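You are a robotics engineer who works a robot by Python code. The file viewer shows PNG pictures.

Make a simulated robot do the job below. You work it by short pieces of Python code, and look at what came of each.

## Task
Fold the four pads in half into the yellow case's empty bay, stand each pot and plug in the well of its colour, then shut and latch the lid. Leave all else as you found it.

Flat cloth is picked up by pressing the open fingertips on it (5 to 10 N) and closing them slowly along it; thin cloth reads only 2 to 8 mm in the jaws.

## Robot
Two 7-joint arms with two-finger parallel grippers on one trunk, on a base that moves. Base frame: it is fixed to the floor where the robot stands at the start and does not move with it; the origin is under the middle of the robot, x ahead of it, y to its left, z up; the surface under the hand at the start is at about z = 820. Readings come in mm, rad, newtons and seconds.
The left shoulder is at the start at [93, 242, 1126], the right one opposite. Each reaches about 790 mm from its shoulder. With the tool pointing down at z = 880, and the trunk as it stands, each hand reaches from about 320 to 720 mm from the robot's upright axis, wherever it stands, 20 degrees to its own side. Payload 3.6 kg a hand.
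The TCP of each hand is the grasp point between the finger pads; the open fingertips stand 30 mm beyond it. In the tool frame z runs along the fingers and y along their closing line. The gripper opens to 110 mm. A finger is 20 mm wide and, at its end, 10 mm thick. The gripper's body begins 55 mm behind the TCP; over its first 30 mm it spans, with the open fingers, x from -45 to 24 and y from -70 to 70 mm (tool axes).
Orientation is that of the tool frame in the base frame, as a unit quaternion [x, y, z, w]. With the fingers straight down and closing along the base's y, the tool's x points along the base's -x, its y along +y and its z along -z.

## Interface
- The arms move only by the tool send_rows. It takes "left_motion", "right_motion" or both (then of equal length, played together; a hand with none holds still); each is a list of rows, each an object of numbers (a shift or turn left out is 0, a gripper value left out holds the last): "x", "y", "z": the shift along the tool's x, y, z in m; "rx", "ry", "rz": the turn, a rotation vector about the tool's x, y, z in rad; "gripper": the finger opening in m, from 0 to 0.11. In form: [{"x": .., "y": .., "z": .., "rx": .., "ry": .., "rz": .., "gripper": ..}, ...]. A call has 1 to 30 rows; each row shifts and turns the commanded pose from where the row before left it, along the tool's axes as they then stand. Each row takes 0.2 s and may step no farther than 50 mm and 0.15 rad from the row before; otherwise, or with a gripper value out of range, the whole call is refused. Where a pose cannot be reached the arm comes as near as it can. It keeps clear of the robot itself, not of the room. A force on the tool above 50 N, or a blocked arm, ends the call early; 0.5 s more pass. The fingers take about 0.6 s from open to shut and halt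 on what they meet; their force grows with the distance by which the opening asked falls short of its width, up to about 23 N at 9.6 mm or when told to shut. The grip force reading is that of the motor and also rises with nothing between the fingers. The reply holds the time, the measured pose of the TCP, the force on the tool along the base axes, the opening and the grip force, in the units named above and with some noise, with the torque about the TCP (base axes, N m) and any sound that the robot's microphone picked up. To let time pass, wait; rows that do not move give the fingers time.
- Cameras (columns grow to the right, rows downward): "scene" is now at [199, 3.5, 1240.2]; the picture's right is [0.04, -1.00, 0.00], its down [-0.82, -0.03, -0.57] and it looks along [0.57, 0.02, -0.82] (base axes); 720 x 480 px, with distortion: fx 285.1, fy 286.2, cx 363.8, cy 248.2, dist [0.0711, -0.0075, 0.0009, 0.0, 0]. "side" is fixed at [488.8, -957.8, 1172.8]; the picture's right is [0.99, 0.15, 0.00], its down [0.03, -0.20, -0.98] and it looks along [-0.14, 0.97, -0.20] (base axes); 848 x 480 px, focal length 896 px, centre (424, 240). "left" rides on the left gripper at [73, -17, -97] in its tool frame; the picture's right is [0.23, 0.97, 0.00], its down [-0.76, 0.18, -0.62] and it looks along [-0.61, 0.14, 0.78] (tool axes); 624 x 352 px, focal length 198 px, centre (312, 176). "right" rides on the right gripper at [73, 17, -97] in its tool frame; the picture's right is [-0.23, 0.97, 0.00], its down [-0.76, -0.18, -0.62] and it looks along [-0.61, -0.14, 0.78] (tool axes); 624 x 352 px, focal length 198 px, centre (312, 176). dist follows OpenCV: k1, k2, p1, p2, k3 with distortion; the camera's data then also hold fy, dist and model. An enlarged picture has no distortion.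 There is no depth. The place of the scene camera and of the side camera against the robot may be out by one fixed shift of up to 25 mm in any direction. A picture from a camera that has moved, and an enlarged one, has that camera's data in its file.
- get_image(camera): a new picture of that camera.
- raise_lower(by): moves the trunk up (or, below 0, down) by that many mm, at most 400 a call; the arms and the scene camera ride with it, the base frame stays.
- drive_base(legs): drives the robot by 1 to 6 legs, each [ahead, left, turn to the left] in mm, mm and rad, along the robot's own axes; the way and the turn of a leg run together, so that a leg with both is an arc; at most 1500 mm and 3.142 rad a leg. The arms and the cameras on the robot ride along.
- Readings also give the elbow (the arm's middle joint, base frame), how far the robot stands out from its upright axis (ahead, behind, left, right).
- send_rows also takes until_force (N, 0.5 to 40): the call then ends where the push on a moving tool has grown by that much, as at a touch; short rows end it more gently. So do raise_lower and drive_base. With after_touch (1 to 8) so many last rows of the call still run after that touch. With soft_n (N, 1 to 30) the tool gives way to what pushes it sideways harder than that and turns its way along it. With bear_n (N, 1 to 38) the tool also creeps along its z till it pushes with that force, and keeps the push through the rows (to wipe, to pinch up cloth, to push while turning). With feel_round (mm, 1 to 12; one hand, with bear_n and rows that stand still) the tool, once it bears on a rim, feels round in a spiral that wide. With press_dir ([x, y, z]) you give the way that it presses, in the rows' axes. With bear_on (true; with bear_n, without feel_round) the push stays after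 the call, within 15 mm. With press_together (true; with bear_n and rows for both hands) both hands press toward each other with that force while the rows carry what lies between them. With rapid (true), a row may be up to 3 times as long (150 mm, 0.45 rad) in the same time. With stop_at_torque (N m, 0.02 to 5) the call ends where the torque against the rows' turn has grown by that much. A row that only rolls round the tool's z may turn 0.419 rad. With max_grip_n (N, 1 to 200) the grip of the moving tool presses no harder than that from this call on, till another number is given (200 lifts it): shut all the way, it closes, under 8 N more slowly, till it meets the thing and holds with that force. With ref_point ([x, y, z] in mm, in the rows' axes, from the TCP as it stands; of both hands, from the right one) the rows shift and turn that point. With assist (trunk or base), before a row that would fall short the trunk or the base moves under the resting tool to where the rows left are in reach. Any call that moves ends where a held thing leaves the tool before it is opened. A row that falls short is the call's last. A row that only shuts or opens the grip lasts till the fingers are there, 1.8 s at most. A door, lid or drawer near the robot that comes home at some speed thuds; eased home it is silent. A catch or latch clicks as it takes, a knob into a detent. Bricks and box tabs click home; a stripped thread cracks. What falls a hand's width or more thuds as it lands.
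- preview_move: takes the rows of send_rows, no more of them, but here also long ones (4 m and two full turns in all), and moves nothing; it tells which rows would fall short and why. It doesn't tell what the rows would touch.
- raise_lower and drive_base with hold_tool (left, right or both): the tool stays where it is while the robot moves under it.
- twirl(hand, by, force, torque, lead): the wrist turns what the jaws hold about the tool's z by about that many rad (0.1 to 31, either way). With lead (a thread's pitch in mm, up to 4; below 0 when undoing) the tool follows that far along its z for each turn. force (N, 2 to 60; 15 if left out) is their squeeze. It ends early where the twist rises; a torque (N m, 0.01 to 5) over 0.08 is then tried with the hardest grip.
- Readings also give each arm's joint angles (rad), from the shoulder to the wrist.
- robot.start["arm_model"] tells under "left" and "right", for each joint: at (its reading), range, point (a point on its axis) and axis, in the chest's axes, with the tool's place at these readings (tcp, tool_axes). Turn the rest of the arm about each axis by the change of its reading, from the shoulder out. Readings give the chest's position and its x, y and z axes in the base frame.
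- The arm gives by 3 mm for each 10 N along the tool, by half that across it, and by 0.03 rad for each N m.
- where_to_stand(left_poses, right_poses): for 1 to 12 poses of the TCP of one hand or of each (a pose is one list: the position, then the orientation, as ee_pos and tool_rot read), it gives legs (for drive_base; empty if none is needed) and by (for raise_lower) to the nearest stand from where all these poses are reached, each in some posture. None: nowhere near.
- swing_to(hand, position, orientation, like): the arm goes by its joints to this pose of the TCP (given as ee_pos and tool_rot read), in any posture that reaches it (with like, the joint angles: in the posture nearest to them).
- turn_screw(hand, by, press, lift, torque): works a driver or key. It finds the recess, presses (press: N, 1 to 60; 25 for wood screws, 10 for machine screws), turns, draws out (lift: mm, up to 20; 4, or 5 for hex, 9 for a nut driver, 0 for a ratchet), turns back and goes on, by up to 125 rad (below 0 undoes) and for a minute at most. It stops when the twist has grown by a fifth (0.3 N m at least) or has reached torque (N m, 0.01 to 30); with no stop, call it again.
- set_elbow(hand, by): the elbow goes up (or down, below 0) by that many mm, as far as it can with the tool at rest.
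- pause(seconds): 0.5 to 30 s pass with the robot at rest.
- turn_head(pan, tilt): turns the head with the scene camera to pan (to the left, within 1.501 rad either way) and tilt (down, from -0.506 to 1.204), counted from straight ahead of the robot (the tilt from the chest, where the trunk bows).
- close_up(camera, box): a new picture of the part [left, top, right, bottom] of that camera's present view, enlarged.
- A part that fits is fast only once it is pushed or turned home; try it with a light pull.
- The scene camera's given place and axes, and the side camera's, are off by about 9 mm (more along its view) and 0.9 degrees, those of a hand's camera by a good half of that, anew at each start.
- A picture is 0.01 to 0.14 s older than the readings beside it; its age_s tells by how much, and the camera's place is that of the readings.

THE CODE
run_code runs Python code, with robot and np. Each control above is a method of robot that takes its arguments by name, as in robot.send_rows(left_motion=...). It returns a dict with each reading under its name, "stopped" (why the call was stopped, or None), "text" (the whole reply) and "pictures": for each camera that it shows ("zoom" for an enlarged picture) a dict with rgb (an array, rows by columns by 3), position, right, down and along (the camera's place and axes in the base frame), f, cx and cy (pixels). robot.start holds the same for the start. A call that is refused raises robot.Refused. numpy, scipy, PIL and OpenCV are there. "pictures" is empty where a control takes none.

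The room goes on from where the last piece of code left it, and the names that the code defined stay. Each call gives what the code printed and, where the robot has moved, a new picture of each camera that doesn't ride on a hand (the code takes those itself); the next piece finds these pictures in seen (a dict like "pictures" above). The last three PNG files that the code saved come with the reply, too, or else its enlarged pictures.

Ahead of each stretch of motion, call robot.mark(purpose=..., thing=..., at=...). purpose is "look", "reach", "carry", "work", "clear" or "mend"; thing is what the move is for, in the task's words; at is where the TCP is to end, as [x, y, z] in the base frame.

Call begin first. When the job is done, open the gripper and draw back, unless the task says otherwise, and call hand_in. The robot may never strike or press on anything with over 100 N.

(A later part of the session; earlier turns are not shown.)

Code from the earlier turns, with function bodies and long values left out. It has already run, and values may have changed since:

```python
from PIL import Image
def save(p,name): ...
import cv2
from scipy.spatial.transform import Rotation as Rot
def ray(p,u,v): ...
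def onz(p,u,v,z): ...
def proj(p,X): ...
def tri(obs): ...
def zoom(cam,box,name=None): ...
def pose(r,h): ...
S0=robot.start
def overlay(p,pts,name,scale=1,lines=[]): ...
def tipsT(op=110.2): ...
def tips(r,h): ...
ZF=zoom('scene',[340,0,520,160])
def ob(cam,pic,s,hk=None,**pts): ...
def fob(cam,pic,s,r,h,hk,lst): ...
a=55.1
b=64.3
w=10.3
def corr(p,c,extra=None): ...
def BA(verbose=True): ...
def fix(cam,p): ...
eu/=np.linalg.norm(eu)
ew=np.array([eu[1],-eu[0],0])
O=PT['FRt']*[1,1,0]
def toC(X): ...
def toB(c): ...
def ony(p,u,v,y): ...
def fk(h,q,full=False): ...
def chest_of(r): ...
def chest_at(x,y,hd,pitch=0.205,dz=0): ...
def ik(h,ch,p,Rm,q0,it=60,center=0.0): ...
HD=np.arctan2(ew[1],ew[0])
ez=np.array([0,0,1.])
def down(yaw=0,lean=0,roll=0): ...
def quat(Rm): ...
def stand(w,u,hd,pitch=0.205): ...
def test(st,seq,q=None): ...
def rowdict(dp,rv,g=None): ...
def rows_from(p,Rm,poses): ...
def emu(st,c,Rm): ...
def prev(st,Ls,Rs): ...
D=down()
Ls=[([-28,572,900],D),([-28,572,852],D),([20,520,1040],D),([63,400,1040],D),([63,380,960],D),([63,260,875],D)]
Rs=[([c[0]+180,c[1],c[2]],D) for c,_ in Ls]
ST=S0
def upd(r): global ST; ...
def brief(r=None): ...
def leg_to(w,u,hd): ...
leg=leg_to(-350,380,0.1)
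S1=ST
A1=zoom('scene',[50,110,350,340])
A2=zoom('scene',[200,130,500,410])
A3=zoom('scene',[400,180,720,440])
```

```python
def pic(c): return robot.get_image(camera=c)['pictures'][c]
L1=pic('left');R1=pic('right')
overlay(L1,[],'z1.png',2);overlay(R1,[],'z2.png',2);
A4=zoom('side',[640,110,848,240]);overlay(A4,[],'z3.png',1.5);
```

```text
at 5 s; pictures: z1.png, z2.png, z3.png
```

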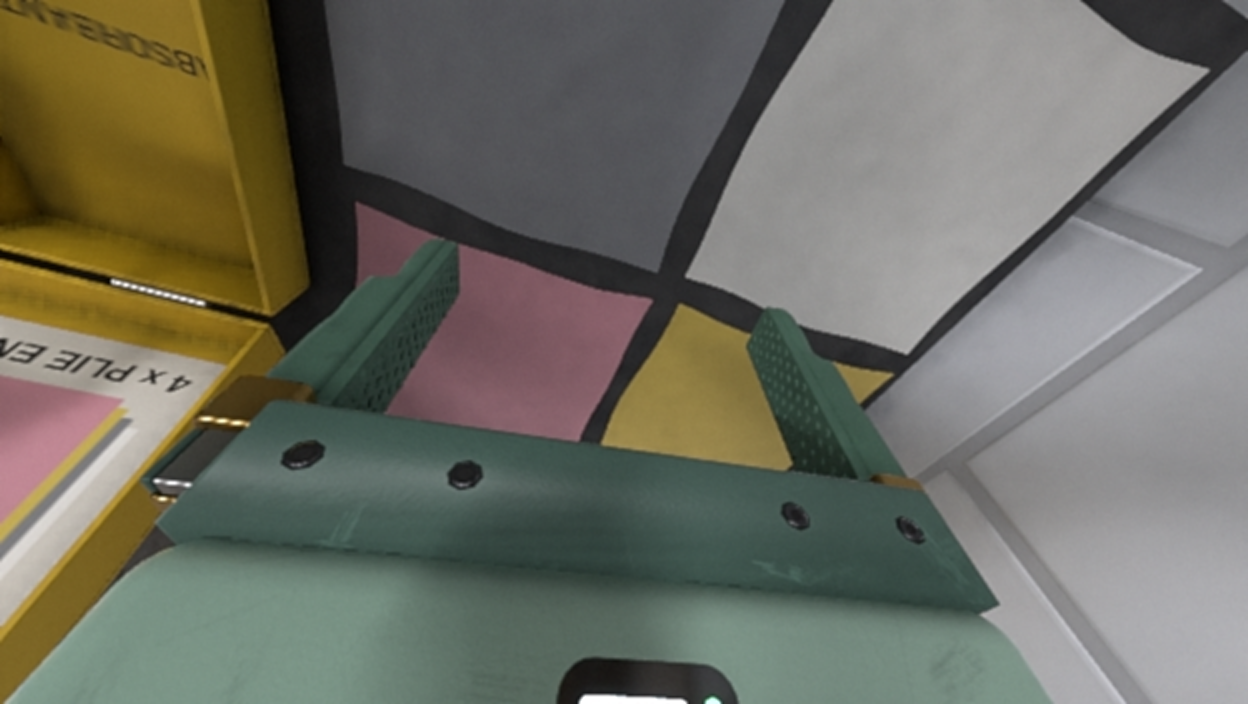

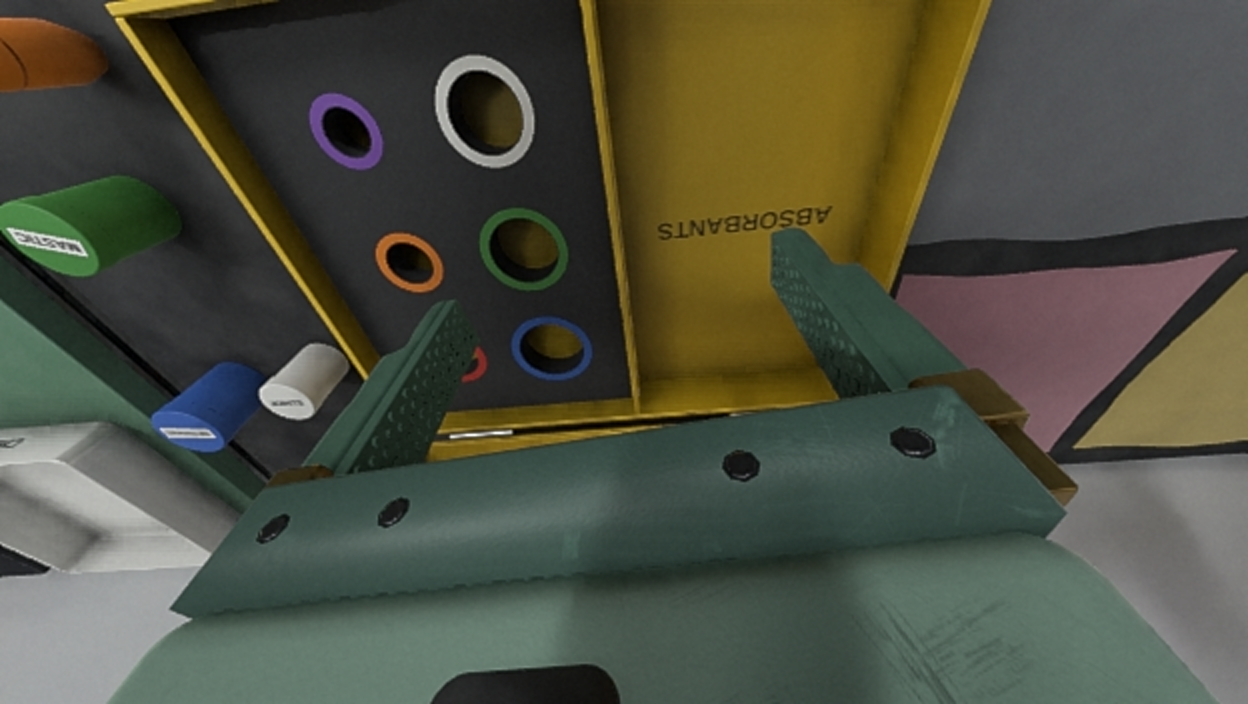

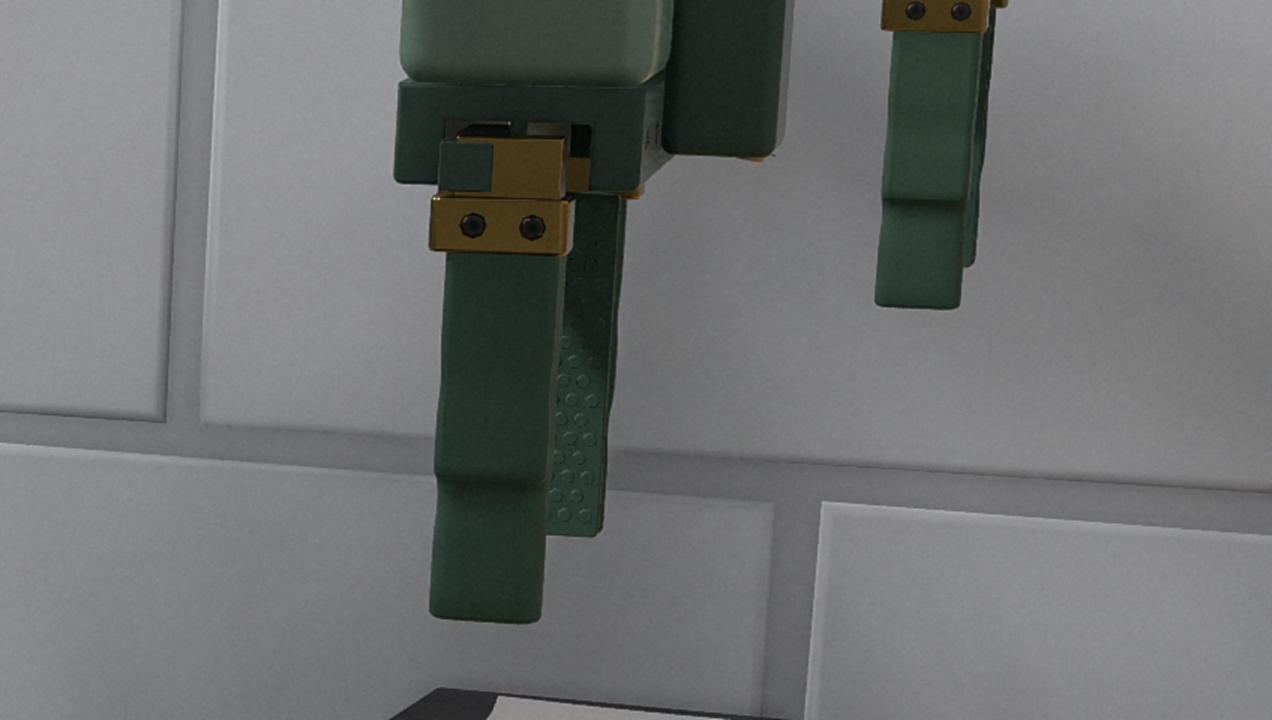

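```python
ob('scene',A1,1.5,'S1',wfl=(171,523),wfr=(533,679),wbl=(503,257),wbr=(805,346),yfl=(521,234),yfr=(817,319),ybl=(720,76),pfl=(851,323),pbl=(1001,135),gbl=(841,350),gfl=(578,688),tabFL=(117,552),tabBL=(721,59))
ob('scene',A2,1.5,'S1',gfr=(599,686),gbr=(726,331),pfr=(726,301),pbr=(794,115))
ob('scene',A3,1.5,'S1',FLt=(233,463),FLb=(219,501),BLt=(333,65),DVb=(622,140),DVf=(664,604),Wwhite=(792,546),Wgreen=(762,391),Wblue=(737,263),Wred=(902,304),Worange=(950,444),Wpurple=(1009,615),LLl=(323,660))
ob('left',L1,2,'L1',gbr=(343,165),pfr=(356,201),gbl=(660,274),wbr=(684,276),pfl=(654,298),yfr=(679,303),wbl=(907,354),yfl=(895,373),wfl=(1211,69),BLt=(271,316))
ob('right',R1,2,'R1',Wwhite=(485,111),Wpurple=(346,131),Worange=(409,262),Wgreen=(524,249),Wblue=(552,348),FRt=(108,9),pfl=(1238,250),DVb=(636,414),Tgreen=(49,238),Twhite=(287,398),Tblue=(188,431),ybr=(1073,448))
fob('scene',A1,1.5,S1,'left','L1',[((-w,a,30),(714,150)),((w,a,30),(697,172)),((w,-a,30),(935,210))])
fob('side',A4,1.5,S1,'right','R1',[((w,-b,30),(429,618)),((-w,-b,30),(541,624)),((-w,a,30),(601,537))])
fob('side',A4,1.5,S1,'left','L1',[((w,-b,30),(875,305)),((-w,-b,30),(959,309))])
ob('scene',A1,1.5,'S1',ybr=tuple(proj(fix('scene',A1),toB([466,722,824]))*1.5))
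CC,SH,HH,PT,EE=BA()
for k,v in PT.items(): print(k,toC(v))
for c in 'gwpy':
    q={k:toC(PT[c+k]) for k in('fl','fr','bl','br')}
    print(c,'front mid',(q['fl']+q['fr'])/2,'back mid',(q['bl']+q['br'])/2)
```

```text
rms 0.7801756487164757
scene [ 0.2  4.5 -5.1] [-0.4  0.3  0. ]
side [-1.7  1.8  1.2] [0.2 0.2 0. ]
left [ 4.  -1.4  1.2] [-0.1 -0.3  0.5]
right [2.9 0.5 4.3] [ 0.1  0.3 -0.3]
[[-12.5   6.   -7. ]
 [ -8.9   2.8  -9.7]] {'L0': (array([ 1.3, -2.9,  2.5]), array([ 0. , -0.2, -0.1])), 'L1': (array([-0.8, -3.3,  3.1]), array([-0. , -0.2, -0.1])), 'R0': (array([ 0.3,  3.1, -2.8]), array([ 0.1, -0. , -0.1])), 'R1': (array([-0.2,  2.7, -2.2]), array([-0.2,  0.1,  0.2])), 'S1': (array([-0.9, -1.3,  0. ]), array([0., 0., 0.]))} [851.1 871.1 822.2]
BLt [309.9 406.2 871.6]
BRt [309.   -1.2 871.2]
DVb [301.4 219.9 870.9]
DVf [  7.5 220.9 868.8]
FLb [  1.3 407.5 823. ]
FLt [  1.7 408.2 871.5]
FRb [ -0.5   1.1 823.2]
FRt [  1.2   0.2 871.5]
LLl [-61.4 351.7 854.7]
LLr [-62.1 316.6 854.8]
LRl [-63.1  93.3 853.4]
LRr [-63.   57.7 854.5]
Tblue [ 263.7 -170.7  887.7]
Tgreen [  95.2 -122.5  882.7]
Torange [  8.7 -80.2 881.6]
Twhite [244.7 -71.7 879.2]
Wblue [237.2 152.9 851. ]
Wgreen [147.7 153.4 851. ]
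Worange [147.8  68.7 851.1]
Wpurple [ 63.3  69.2 851. ]
Wred [237.5  68.  851.1]
Wwhite [ 63.1 153.9 851.1]
floorBL [306.9 403.3 827.2]
floorFL [  6.  407.  827.2]
gbl [196.1 698.7 822.3]
gbr [190.7 442.9 822.1]
gfl [-61.5 704.6 822.1]
gfr [-66.  451.3 822.3]
pbl [480.1 695.1 822.2]
pbr [473.7 441.4 822.2]
pfl [221.5 703.5 822.4]
pfr [216.6 449.9 822.2]
tabBL [513.2 995.8 820.2]
tabFL [-84.1 996.3 819.9]
wbl [197.  975.8 822.3]
wbr [191.1 720.9 822.4]
wfl [-60.1 984.1 822.1]
wfr [-65.1 729.1 822.3]
ybl [481.9 976.  822.2]
ybr [472.5 721.8 822. ]
yfl [222.5 982.7 822.3]
yfr [218.1 727.6 822.3]
g front mid [-63.8 578.  822.2] back mid [193.4 570.8 822.2]
w front mid [-62.6 856.6 822.2] back mid [194.  848.4 822.3]
p front mid [219.1 576.7 822.3] back mid [476.9 568.3 822.2]
y front mid [220.3 855.2 822.3] back mid [477.2 848.9 822.1]
at 5 s; pictures: none, as the robot has not moved
```

```python
from scipy.interpolate import PchipInterpolator
from scipy.spatial.transform import Slerp
def ortho(p,z,w0,w1,u0,u1,s=2,name=None,grid=50):
    W,U=np.meshgrid(np.arange(w1,w0,-1/s),np.arange(u1,u0,-1/s),indexing='ij')
    X=O+W[...,None]*ew+U[...,None]*eu+np.array([0,0,z])
    uv=proj(p,X.reshape(-1,3)).astype(np.float32)
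    im=cv2.remap(p['rgb'],uv[0].reshape(W.shape)-.5,uv[1].reshape(W.shape)-.5,cv2.INTER_CUBIC)
    im=(255*(im/255.)**0.75).astype(np.uint8).copy()
    if grid:
        for w_ in range(int(np.ceil(w0/grid))*grid,int(w1),grid):
            for u_ in range(int(np.ceil(u0/grid))*grid,int(u1),grid):
                cv2.circle(im,(int((u1-u_)*s),int((w1-w_)*s)),1,(0,255,255),-1)
            cv2.putText(im,str(w_),(2,int((w1-w_)*s)+4),0,.4,(0,255,255))
        for u_ in range(int(np.ceil(u0/grid))*grid,int(u1),grid): cv2.putText(im,str(u_),(int((u1-u_)*s)-12,12),0,.4,(0,255,255))
    if name: Image.fromarray(im).save(name)
    return im
def path(h,wps,n,ease=True,start=None):
    """wps: (t in 0..1, case-frame point, rotation, opening or None)"""
    p,Rm=start or pose(ST,h);g0=ST[h+'_opening']
    ts=[0]+[w[0] for w in wps];P=[p]+[toB(w[1]) for w in wps];Rs=[Rm]+[w[2] for w in wps]
    gs=[(w[0],w[3]) for w in wps if len(w)>3 and w[3] is not None]
    f=PchipInterpolator(ts,P);sl=Slerp(ts,Rot.from_matrix(Rs));out=[]
    for i in range(1,n+1):
        t=i/n
        if ease: t=0.5*t+0.5*(t*t*(3-2*t))
        t=min(t,1.)
        g=np.interp(t,[0]+[x[0] for x in gs],[g0]+[x[1] for x in gs]) if gs else None
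        out.append((f(t),sl(t).as_matrix(),g))
    return out
def mk(Lw=None,Rw=None,n=None,v=40,ease=True):
    for m in ([n] if n else range(2,31)):
        kw={}
        for h,w_ in(('left',Lw),('right',Rw)):
            if w_: kw[h+'_motion']=rows_from(*pose(ST,h),path(h,w_,m,ease))
        mx=max(np.linalg.norm([r['x'],r['y'],r['z']]) for k in kw for r in kw[k])*1000
        mr=max(np.linalg.norm([r['rx'],r['ry'],r['rz']]) for k in kw for r in kw[k])
        if mx<=v and mr<=0.145: break
    return kw
def go(Lw=None,Rw=None,n=None,v=40,ease=True,dry=False,**k):
    kw=mk(Lw,Rw,n,v,ease);t=robot.preview_move(**kw)['text']
    if dry or 'every row is in reach' not in t:
        print('PREVIEW',len(list(kw.values())[0]),t);return None
    r=upd(robot.send_rows(**kw,**k));brief();return r
def mark(purpose,thing,c): robot.mark(purpose=purpose,thing=thing,at=[round(float(x),1) for x in toB(c)])
def gap(Lw,Rw,n=20):
    return [toC(r[0])-toC(l[0]) for l,r in zip(path('left',Lw,n),path('right',Rw,n))]
ortho(fix('scene',pic('scene')),822,-110,520,200,1040,1.4,'z1.png')
Dg=down(-0.028)
Lw=[(.45,[0,605,985],Dg,75),(.8,[-26,578,900],Dg,52),(1,[-26,578,858],Dg,52)]
Rw=[(.45,[140,440,995],Dg,75),(.8,[155,569,915],Dg,52),(1,[155,569,863],Dg,52)]
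print(np.array(gap(Lw,Rw,12)))
mark('reach','grey pad',[-26,578,852])
r=go(Lw,Rw,v=38)
```

```text
[[   9.9 -384.7  -14.4]
 [  39.4 -343.   -10.4]
 [  71.4 -294.5   -5.4]
 [ 102.4 -242.7    0.3]
 [ 128.9 -190.8    6.6]
 [ 149.  -139.1   12.8]
 [ 165.7  -78.6   16. ]
 [ 176.9  -28.9   16.4]
 [ 181.    -9.    15.1]
 [ 181.    -9.    12.3]
 [ 181.    -9.     8.5]
 [ 181.    -9.     5. ]]
t 9.4 stopped None
  left [-26.4 578.3 858.4] F [ 0.3 -0.2  0.1] M [0.03, 0.04, 0.0] open 51.0 grip 0.1 elbow [ -81.3  861.3 1063.8] q [1.515, 0.803, -1.609, 2.386, 1.885, -1.88, 2.049]
  right [154.4 569.3 863.4] F [-0.2  0.2  0.3] M [-0.02, -0.03, 0.0] open 51.0 grip 0.0 elbow [  38.8  306.8 1098.8] q [1.698, -0.312, -1.745, 0.833, -2.035, 1.689, -2.372]
  base [-353.3  384.1] 0.117 chest [364.2, 399.4, 1129.8] []
at 9 s; pictures: scene, side, z1.png
```

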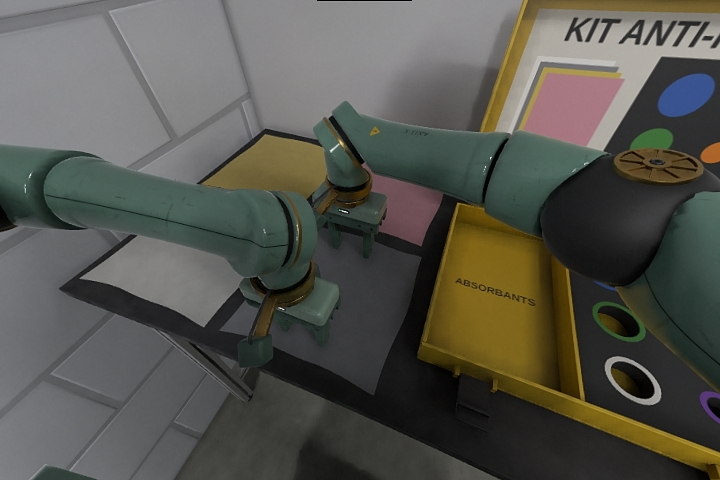

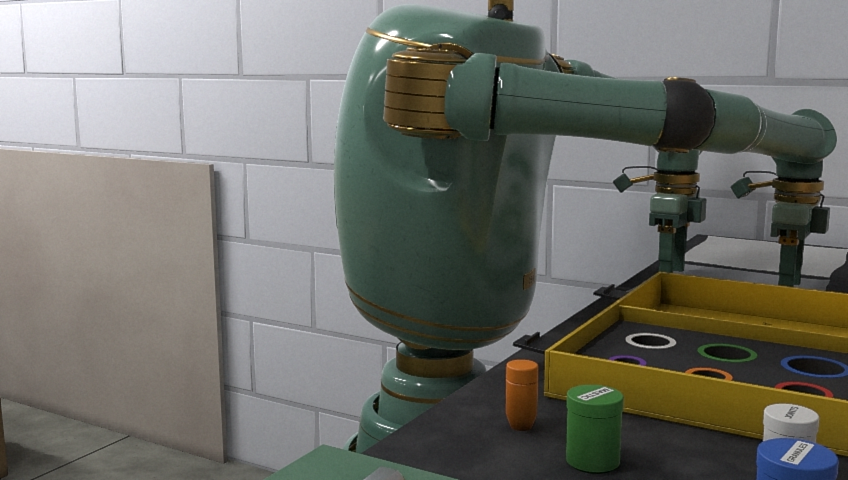

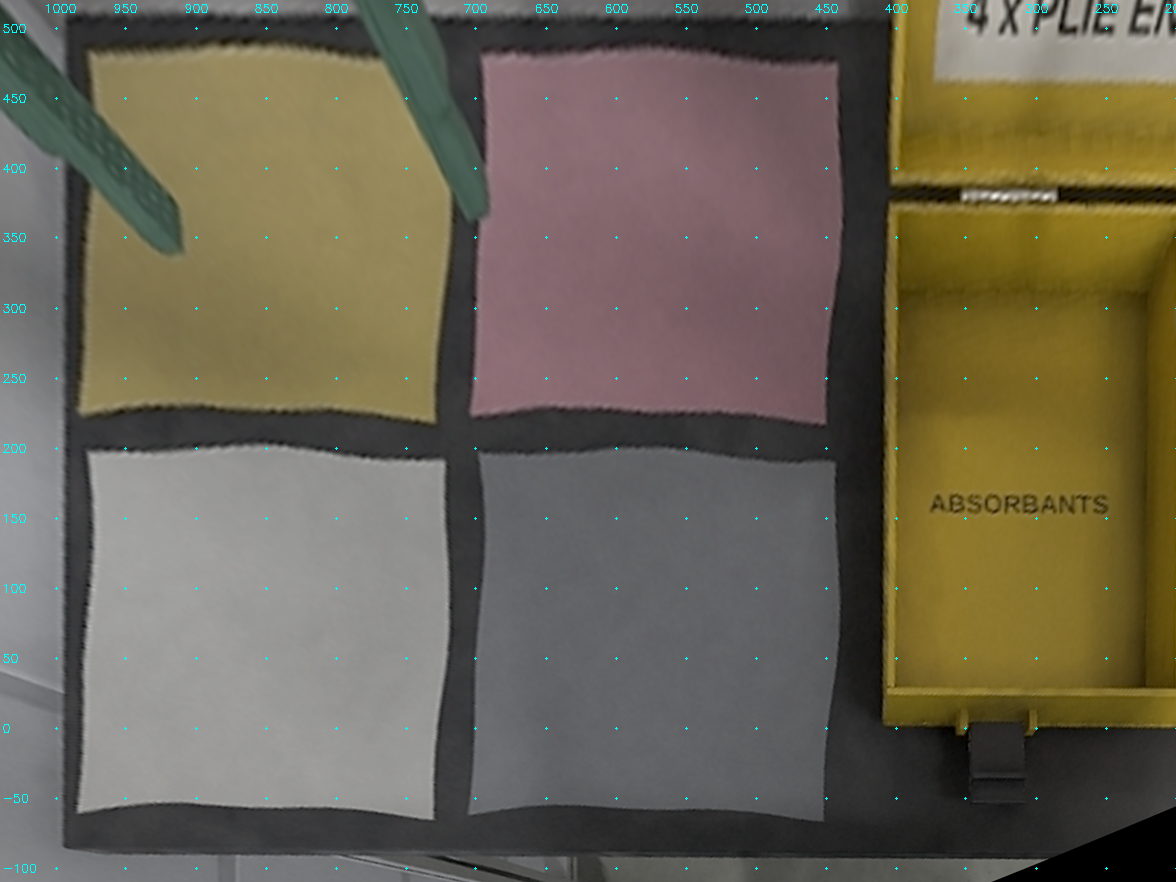

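```python
def still(n,g=None): return [rowdict([0,0,0],[0,0,0],g) for _ in range(n)]
def pinch_rows(g0,pre=6):
    return still(pre)+[rowdict([0,0,0],[0,0,0],g) for g in np.linspace(g0,0,11)[1:]]+still(2,0)
def hands(s=2,which=('left','right')):
    out={}
    for c in which:
        out[c]=pic(c)
    ims=[cv2.resize((255*(out[c]['rgb']/255.)**.8).astype(np.uint8),None,fx=s,fy=s,interpolation=cv2.INTER_CUBIC)[:int(260*s)] for c in which]
    Image.fromarray(np.vstack(ims)).save('h.png');return out
mark('work','grey pad',[-26,578,850])
upd(robot.send_rows(left_motion=pinch_rows(51),right_motion=pinch_rows(51),bear_n=7));brief();print(ST['text'][:300])
hands();zoom('scene',[180,180,460,410],'z1.png');
```

```text
t 18.2 stopped None
  left [-26.8 578.5 849.6] F [1.7 1.  7.3] M [0.05, -0.02, -0.02] open 9.5 grip 22.5 elbow [ -83.3  861.5 1058.1] q [1.491, 0.803, -1.62, 2.375, 1.847, -1.869, 2.039]
  right [154.4 568.6 854. ] F [-1.5 -0.8  5.4] M [-0.08, 0.01, -0.01] open 6.1 grip 3.3 elbow [  37.5  307.6 1093.1] q [1.679, -0.316, -1.756, 0.819, -2.033, 1.669, -2.37]
  base [-353.3  384.1] 0.117 chest [363.6, 399.5, 1129.9] []
time: 18.2
left_ee_pos: [667.6, 479.4, 849.6]
left_tool_rot: [0.204, 0.979, 0.001, 0.0]
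left_contact_force: [1.7, 1.0, 7.3]
left_mean force: [1.56, 1.09, 6.16]
left_moment: [0.05, -0.02, -0.02]
left_opening: 9.5
left_gripper_force: 22.5
left_joint angles: [1.491, 0.803, -1.62, 2.375, 1.847, -1.869,
at 18 s; pictures: scene, side, h.png, z1.png
```

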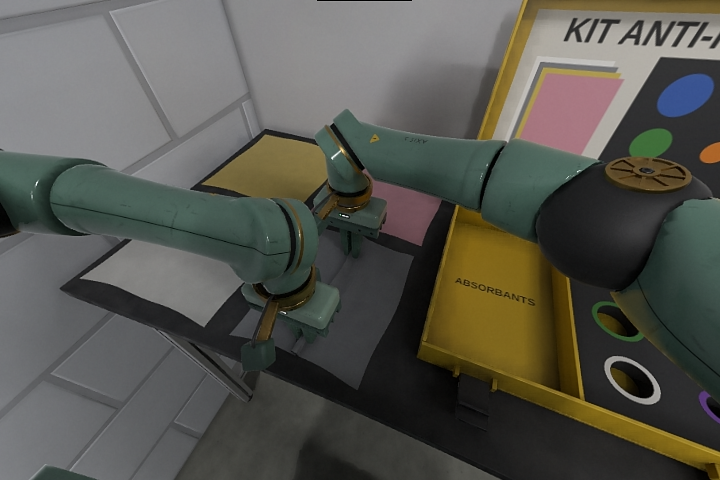

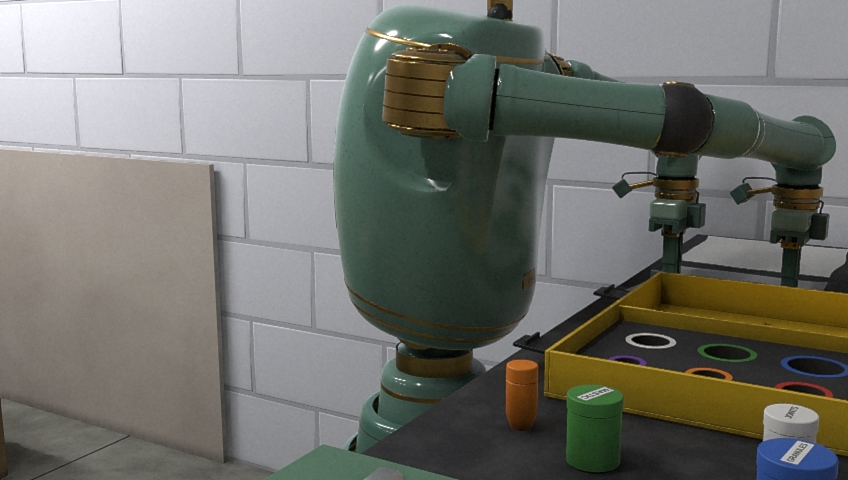

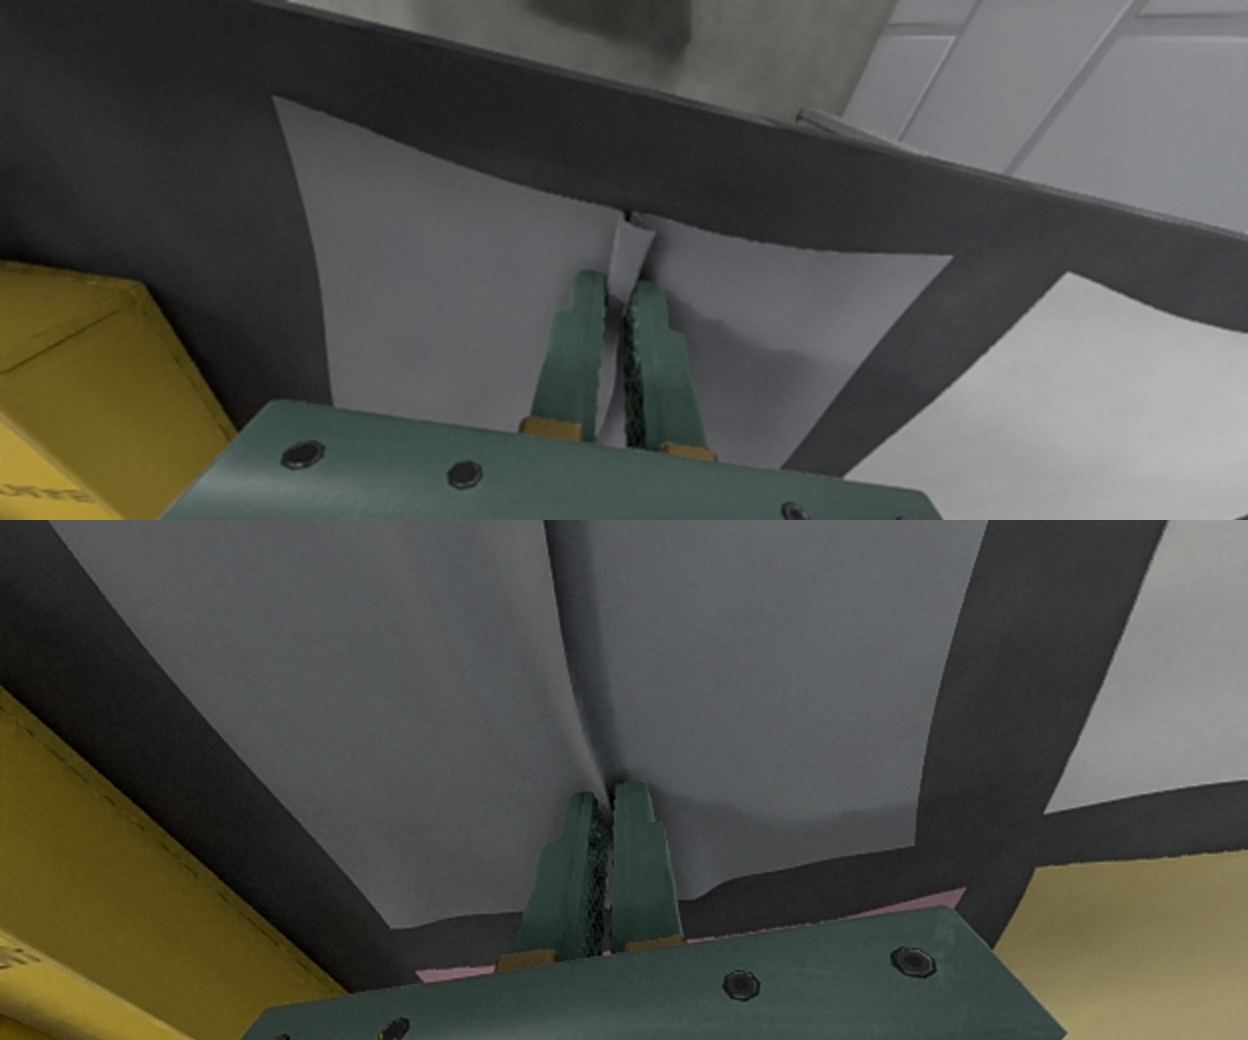

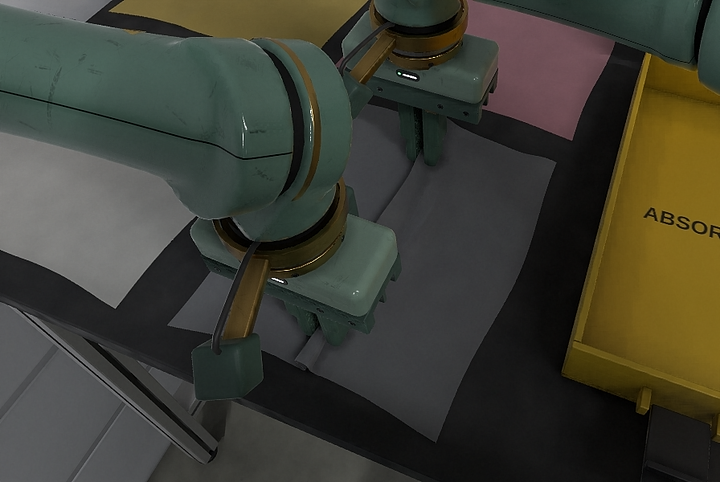

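```python
def now():
    r=robot.get_image(camera='scene');return upd(r)
now();brief()
if ST['right_gripper_force']>10:
    mark('carry','grey pad',[10,540,1000])
    r=go([(.4,[-26,578,910],Dg),(1,[5,545,1000],Dg)],[(.4,[155,569,914],Dg),(1,[186,536,1004],Dg)],v=22)
    hands();zoom('scene',[180,100,480,400],'z1.png');zoom('side',[600,100,848,300],'z2.png')
```

```text
Traceback (most recent call last):
  File "code18", line 4, in <module>
    now();brief()
          ~~~~~^^
  File "code12", line 8, in brief
    print('t',r['time'],'stopped',r['stopped'])
              ~^^^^^^^^
KeyError: 'time'
at 18 s; pictures: none, as the robot has not moved
```

```python
print(ST.keys())
upd(robot.pause(seconds=0.5));brief()
if ST['right_gripper_force']>10:
    mark('carry','grey pad',[10,540,1000])
    r=go([(.4,[-26,578,910],Dg),(1,[5,545,1000],Dg)],[(.4,[155,569,914],Dg),(1,[186,536,1004],Dg)],v=22)
    hands();zoom('scene',[180,100,480,400],'z1.png');zoom('side',[600,100,848,300],'z2.png')
```

```text
dict_keys(['stopped', 'text', 'taken', 'pictures'])
t 18.7 stopped None
  left [-26.8 578.5 849.6] F [2.  0.8 6.7] M [0.04, -0.02, -0.01] open 9.5 grip 22.6 elbow [ -83.3  861.5 1058.1] q [1.491, 0.803, -1.62, 2.375, 1.847, -1.869, 2.039]
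  right [154.4 568.6 854. ] F [-1.4 -0.7  5.9] M [-0.07, 0.02, -0.01] open 6.1 grip 2.9 elbow [  37.5  307.6 1093.1] q [1.679, -0.316, -1.756, 0.819, -2.033, 1.669, -2.37]
  base [-353.3  384.1] 0.117 chest [363.6, 399.5, 1129.9] []
at 19 s; pictures: scene, side
```

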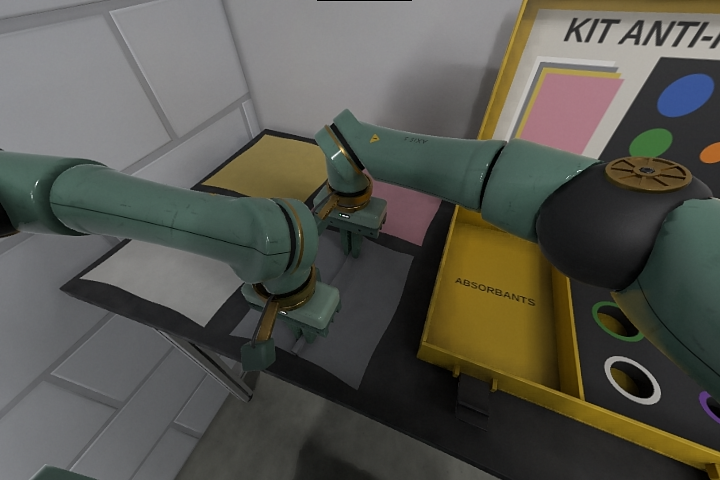

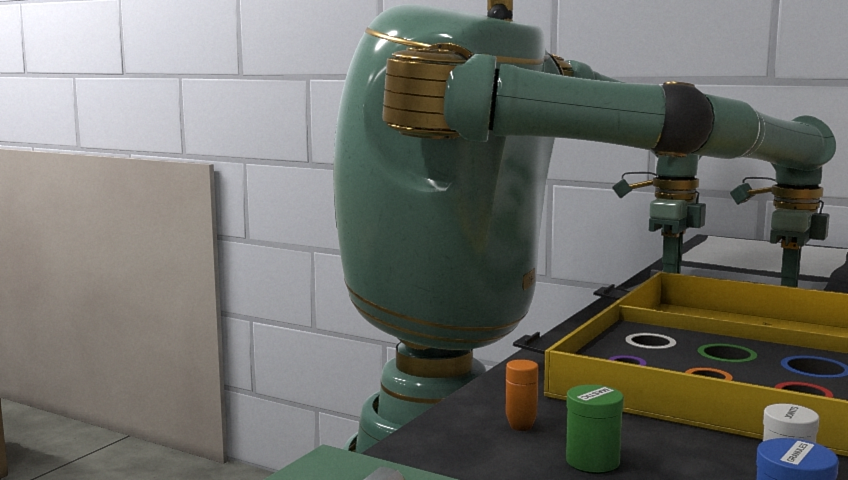

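```python
mark('work','grey pad',[154,569,854])
upd(robot.send_rows(right_motion=still(1,0)));brief()
zoom('right',[220,60,400,220],'z1.png');
```

```text
t 19.0 stopped None
  left [-26.8 578.5 849.6] F [1.9 1.  6.8] M [0.05, -0.03, -0.02] open 9.5 grip 22.9 elbow [ -83.3  861.5 1058.1] q [1.491, 0.803, -1.62, 2.375, 1.847, -1.868, 2.039]
  right [154.4 568.6 854. ] F [-1.3 -0.6  5.8] M [-0.08, 0.03, 0.0] open 6.1 grip 3.0 elbow [  37.5  307.6 1093.1] q [1.679, -0.316, -1.756, 0.819, -2.032, 1.669, -2.37]
  base [-353.3  384.1] 0.117 chest [363.6, 399.5, 1129.9] []
at 19 s; pictures: scene, side, z1.png
```

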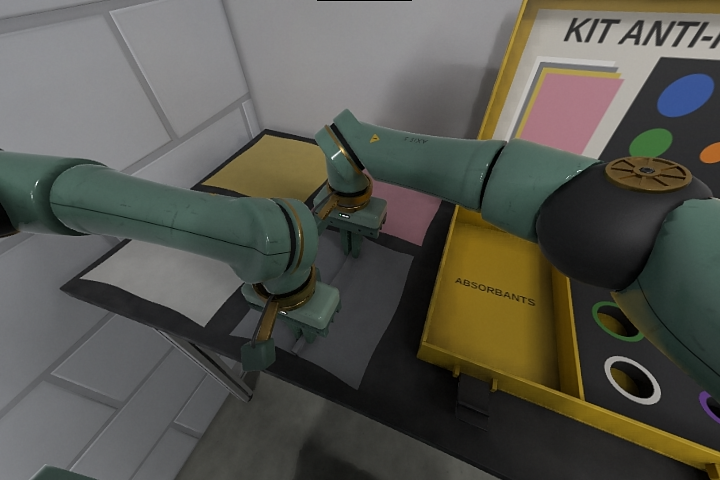

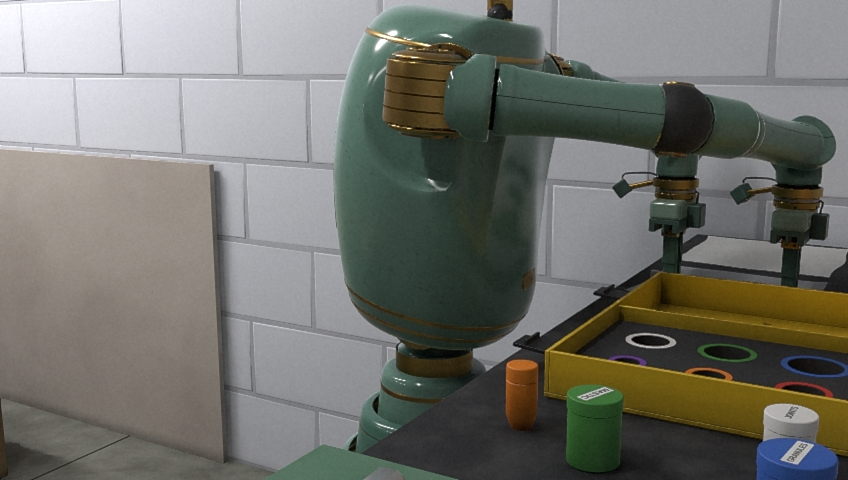

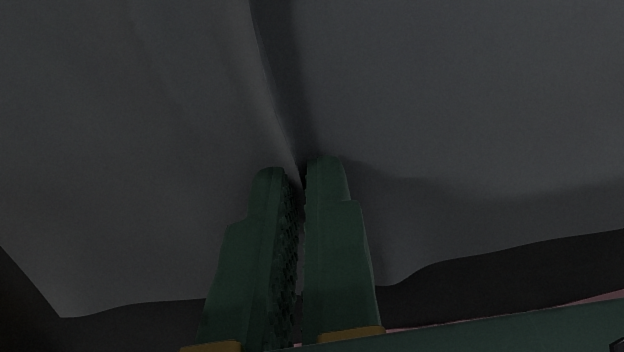

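```python
mark('carry','grey pad',[5,545,1000])
r=go([(1,[-26.5,578.5,905],Dg)],[(1,[154.5,569,909],Dg)],v=15)
hands();zoom('scene',[180,130,480,400],'z1.png');zoom('side',[600,100,848,300],'z2.png');
```

```text
t 20.5 stopped None
  left [-26.2 578.2 901.4] F [ 0.3 -0.1 -0.3] M [0.02, 0.03, 0.0] open 9.5 grip 22.3 elbow [ -75.7  863.4 1097. ] q [1.656, 0.808, -1.587, 2.417, 2.053, -1.901, 2.084]
  right [153.9 570.1 906.5] F [-0.2  0.2  0.3] M [-0.02, -0.02, 0.0] open 2.0 grip 22.8 elbow [  41.5  305.9 1127. ] q [1.794, -0.304, -1.733, 0.864, -1.991, 1.758, -2.381]
  base [-353.3  384.1] 0.117 chest [364.6, 399.5, 1129.8] []
at 20 s; pictures: scene, side, h.png, z1.png, z2.png
```

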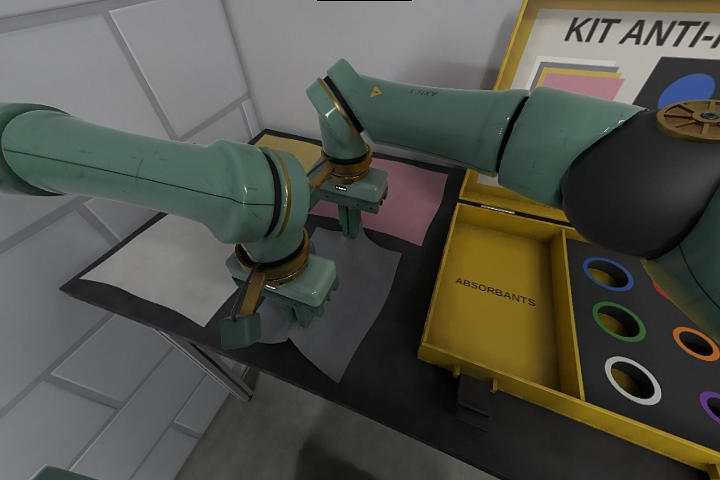

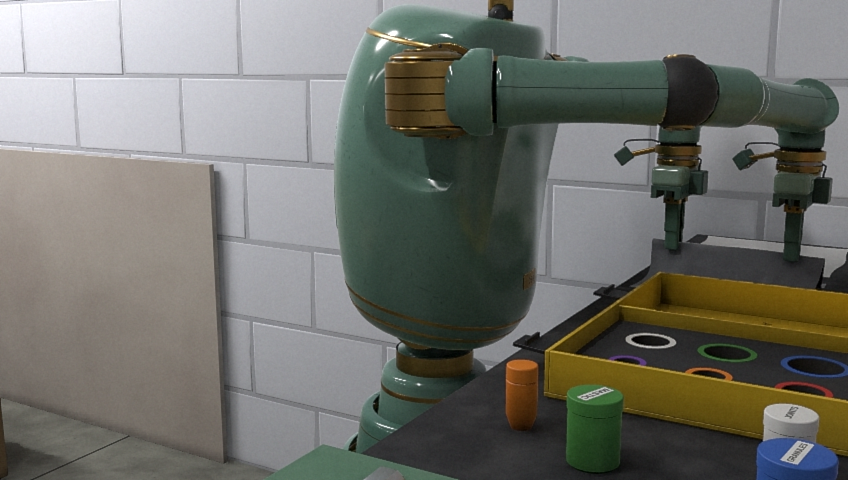

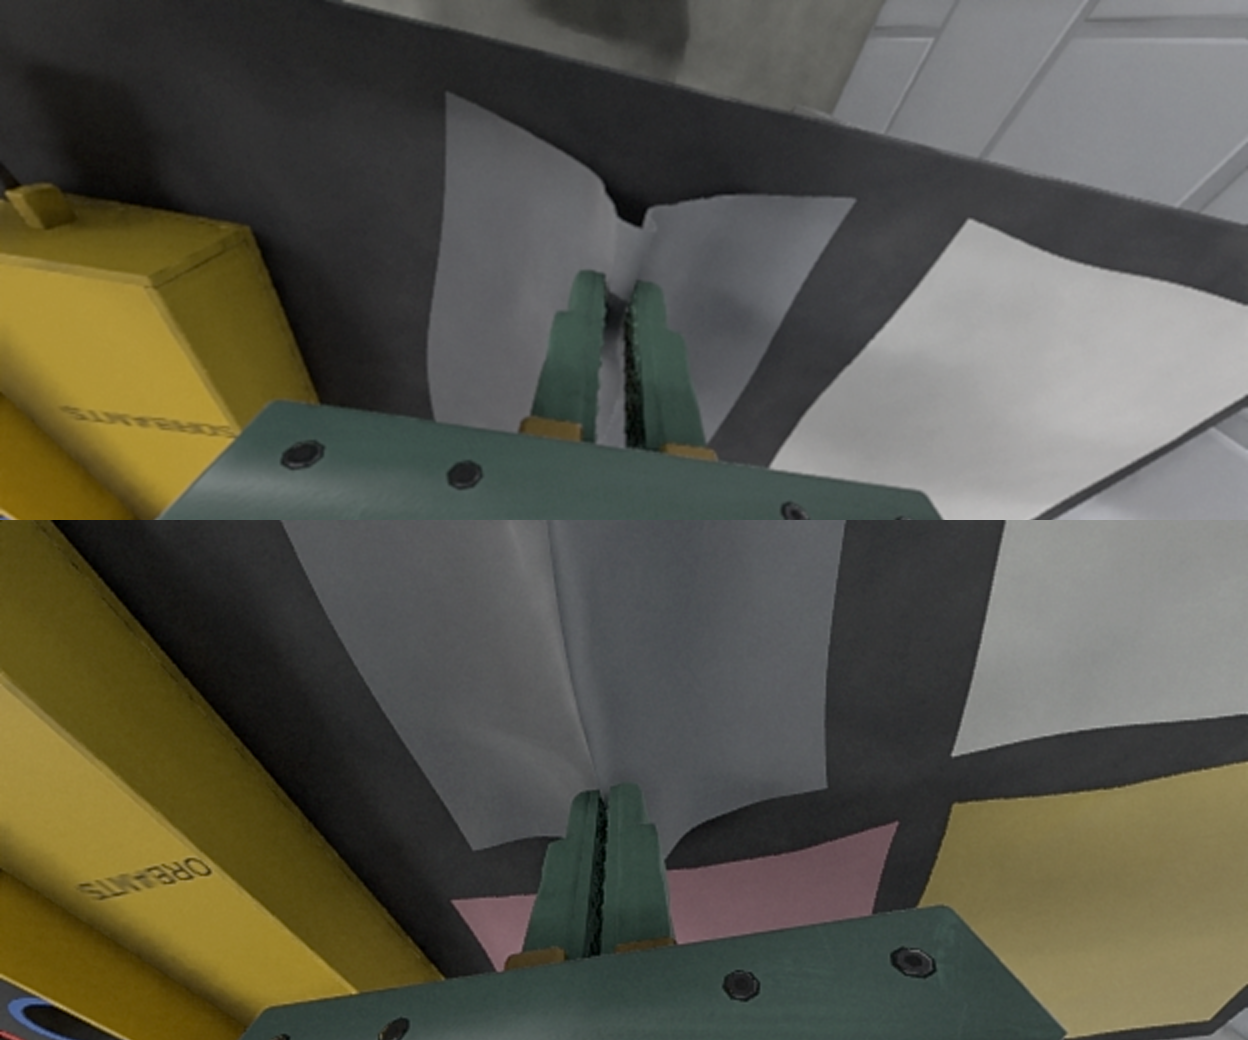

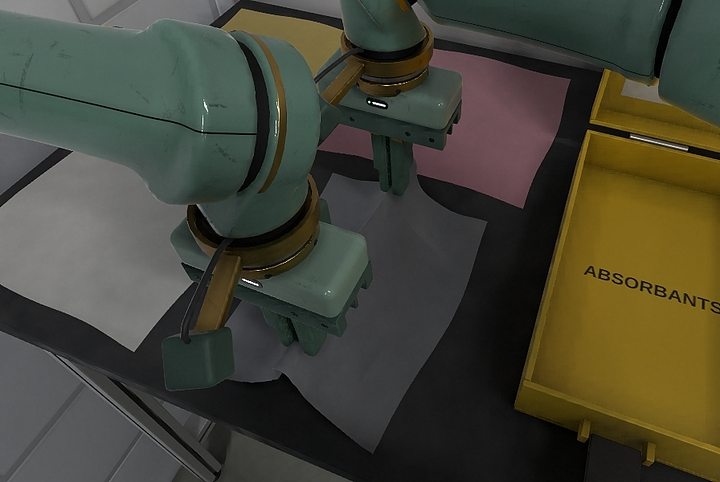

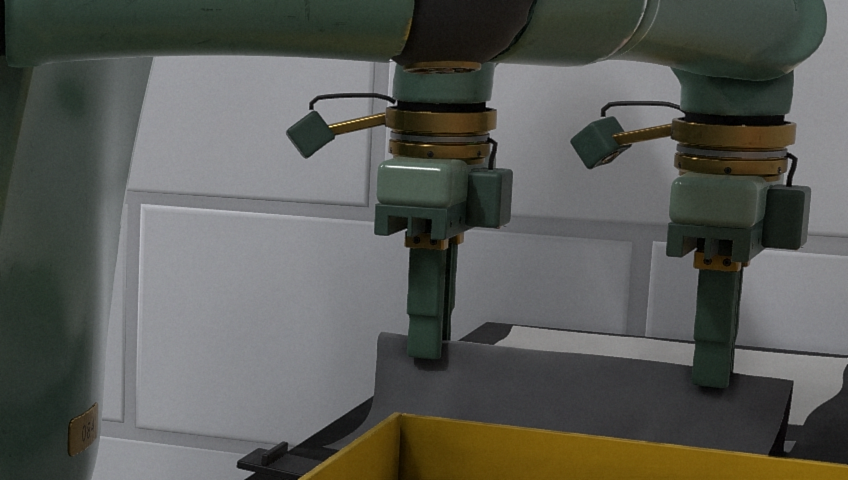

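```python
def onplane(p,u,v,axis,val):
    o,d=ray(p,u,v);n=[ew,eu,ez][axis];oc=toC(o)[axis];return toC(o+d*(val-oc)/(d@n))
print('lid right rim',[onplane(fix('scene',ZF),u/1.5,v/1.5,1,0) for u,v in[(700,538),(790,250),(872,0)]],[onplane(fix('scene',ZF),u/1.5,v/1.5,1,0) for u,v in[(733,452),(882,0)]])
mark('carry','grey pad',[64,372,1015])
D=down()
r=go([(.4,[0,550,1005],Dg),(.62,[35,480,1028],D),(1,[64,372,1015],D)],[(.4,[180,542,1009],Dg),(.62,[215.5,476,1032],D),(1,[244.5,367,1019],D)],v=30)
hands();zoom('scene',[330,60,660,400],'z1.png');zoom('side',[600,60,848,330],'z2.png');
```

```text
lid right rim [array([347.6,   0. , 858.1]), array([356.1,  -0. , 980.9]), array([ 384.4,   -0. , 1055.9])] [array([396.4,  -0. , 876. ]), array([ 450.7,   -0. , 1039. ])]
t 24.4 stopped None
  left [  63.7  370.5 1016.4] F [ 3.6 -1.3  0.3] M [-0.03, -0.05, 0.01] open 9.5 grip 21.4 elbow [  19.5  657.2 1191.2] q [1.981, 0.059, -1.525, 1.686, 2.412, -1.96, 2.164]
  right [ 244.3  365.7 1019.2] F [-3.6  1.3  0.2] M [0.05, 0.08, -0.01] open 2.0 grip 23.4 elbow [  72.   133.7 1199.1] q [2.03, 0.264, -1.724, 1.196, -1.929, 1.925, -2.737]
  base [-353.3  384.1] 0.117 chest [364.5, 399.0, 1130.0] []
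at 25 s; pictures: scene, side, h.png, z1.png, z2.png
```

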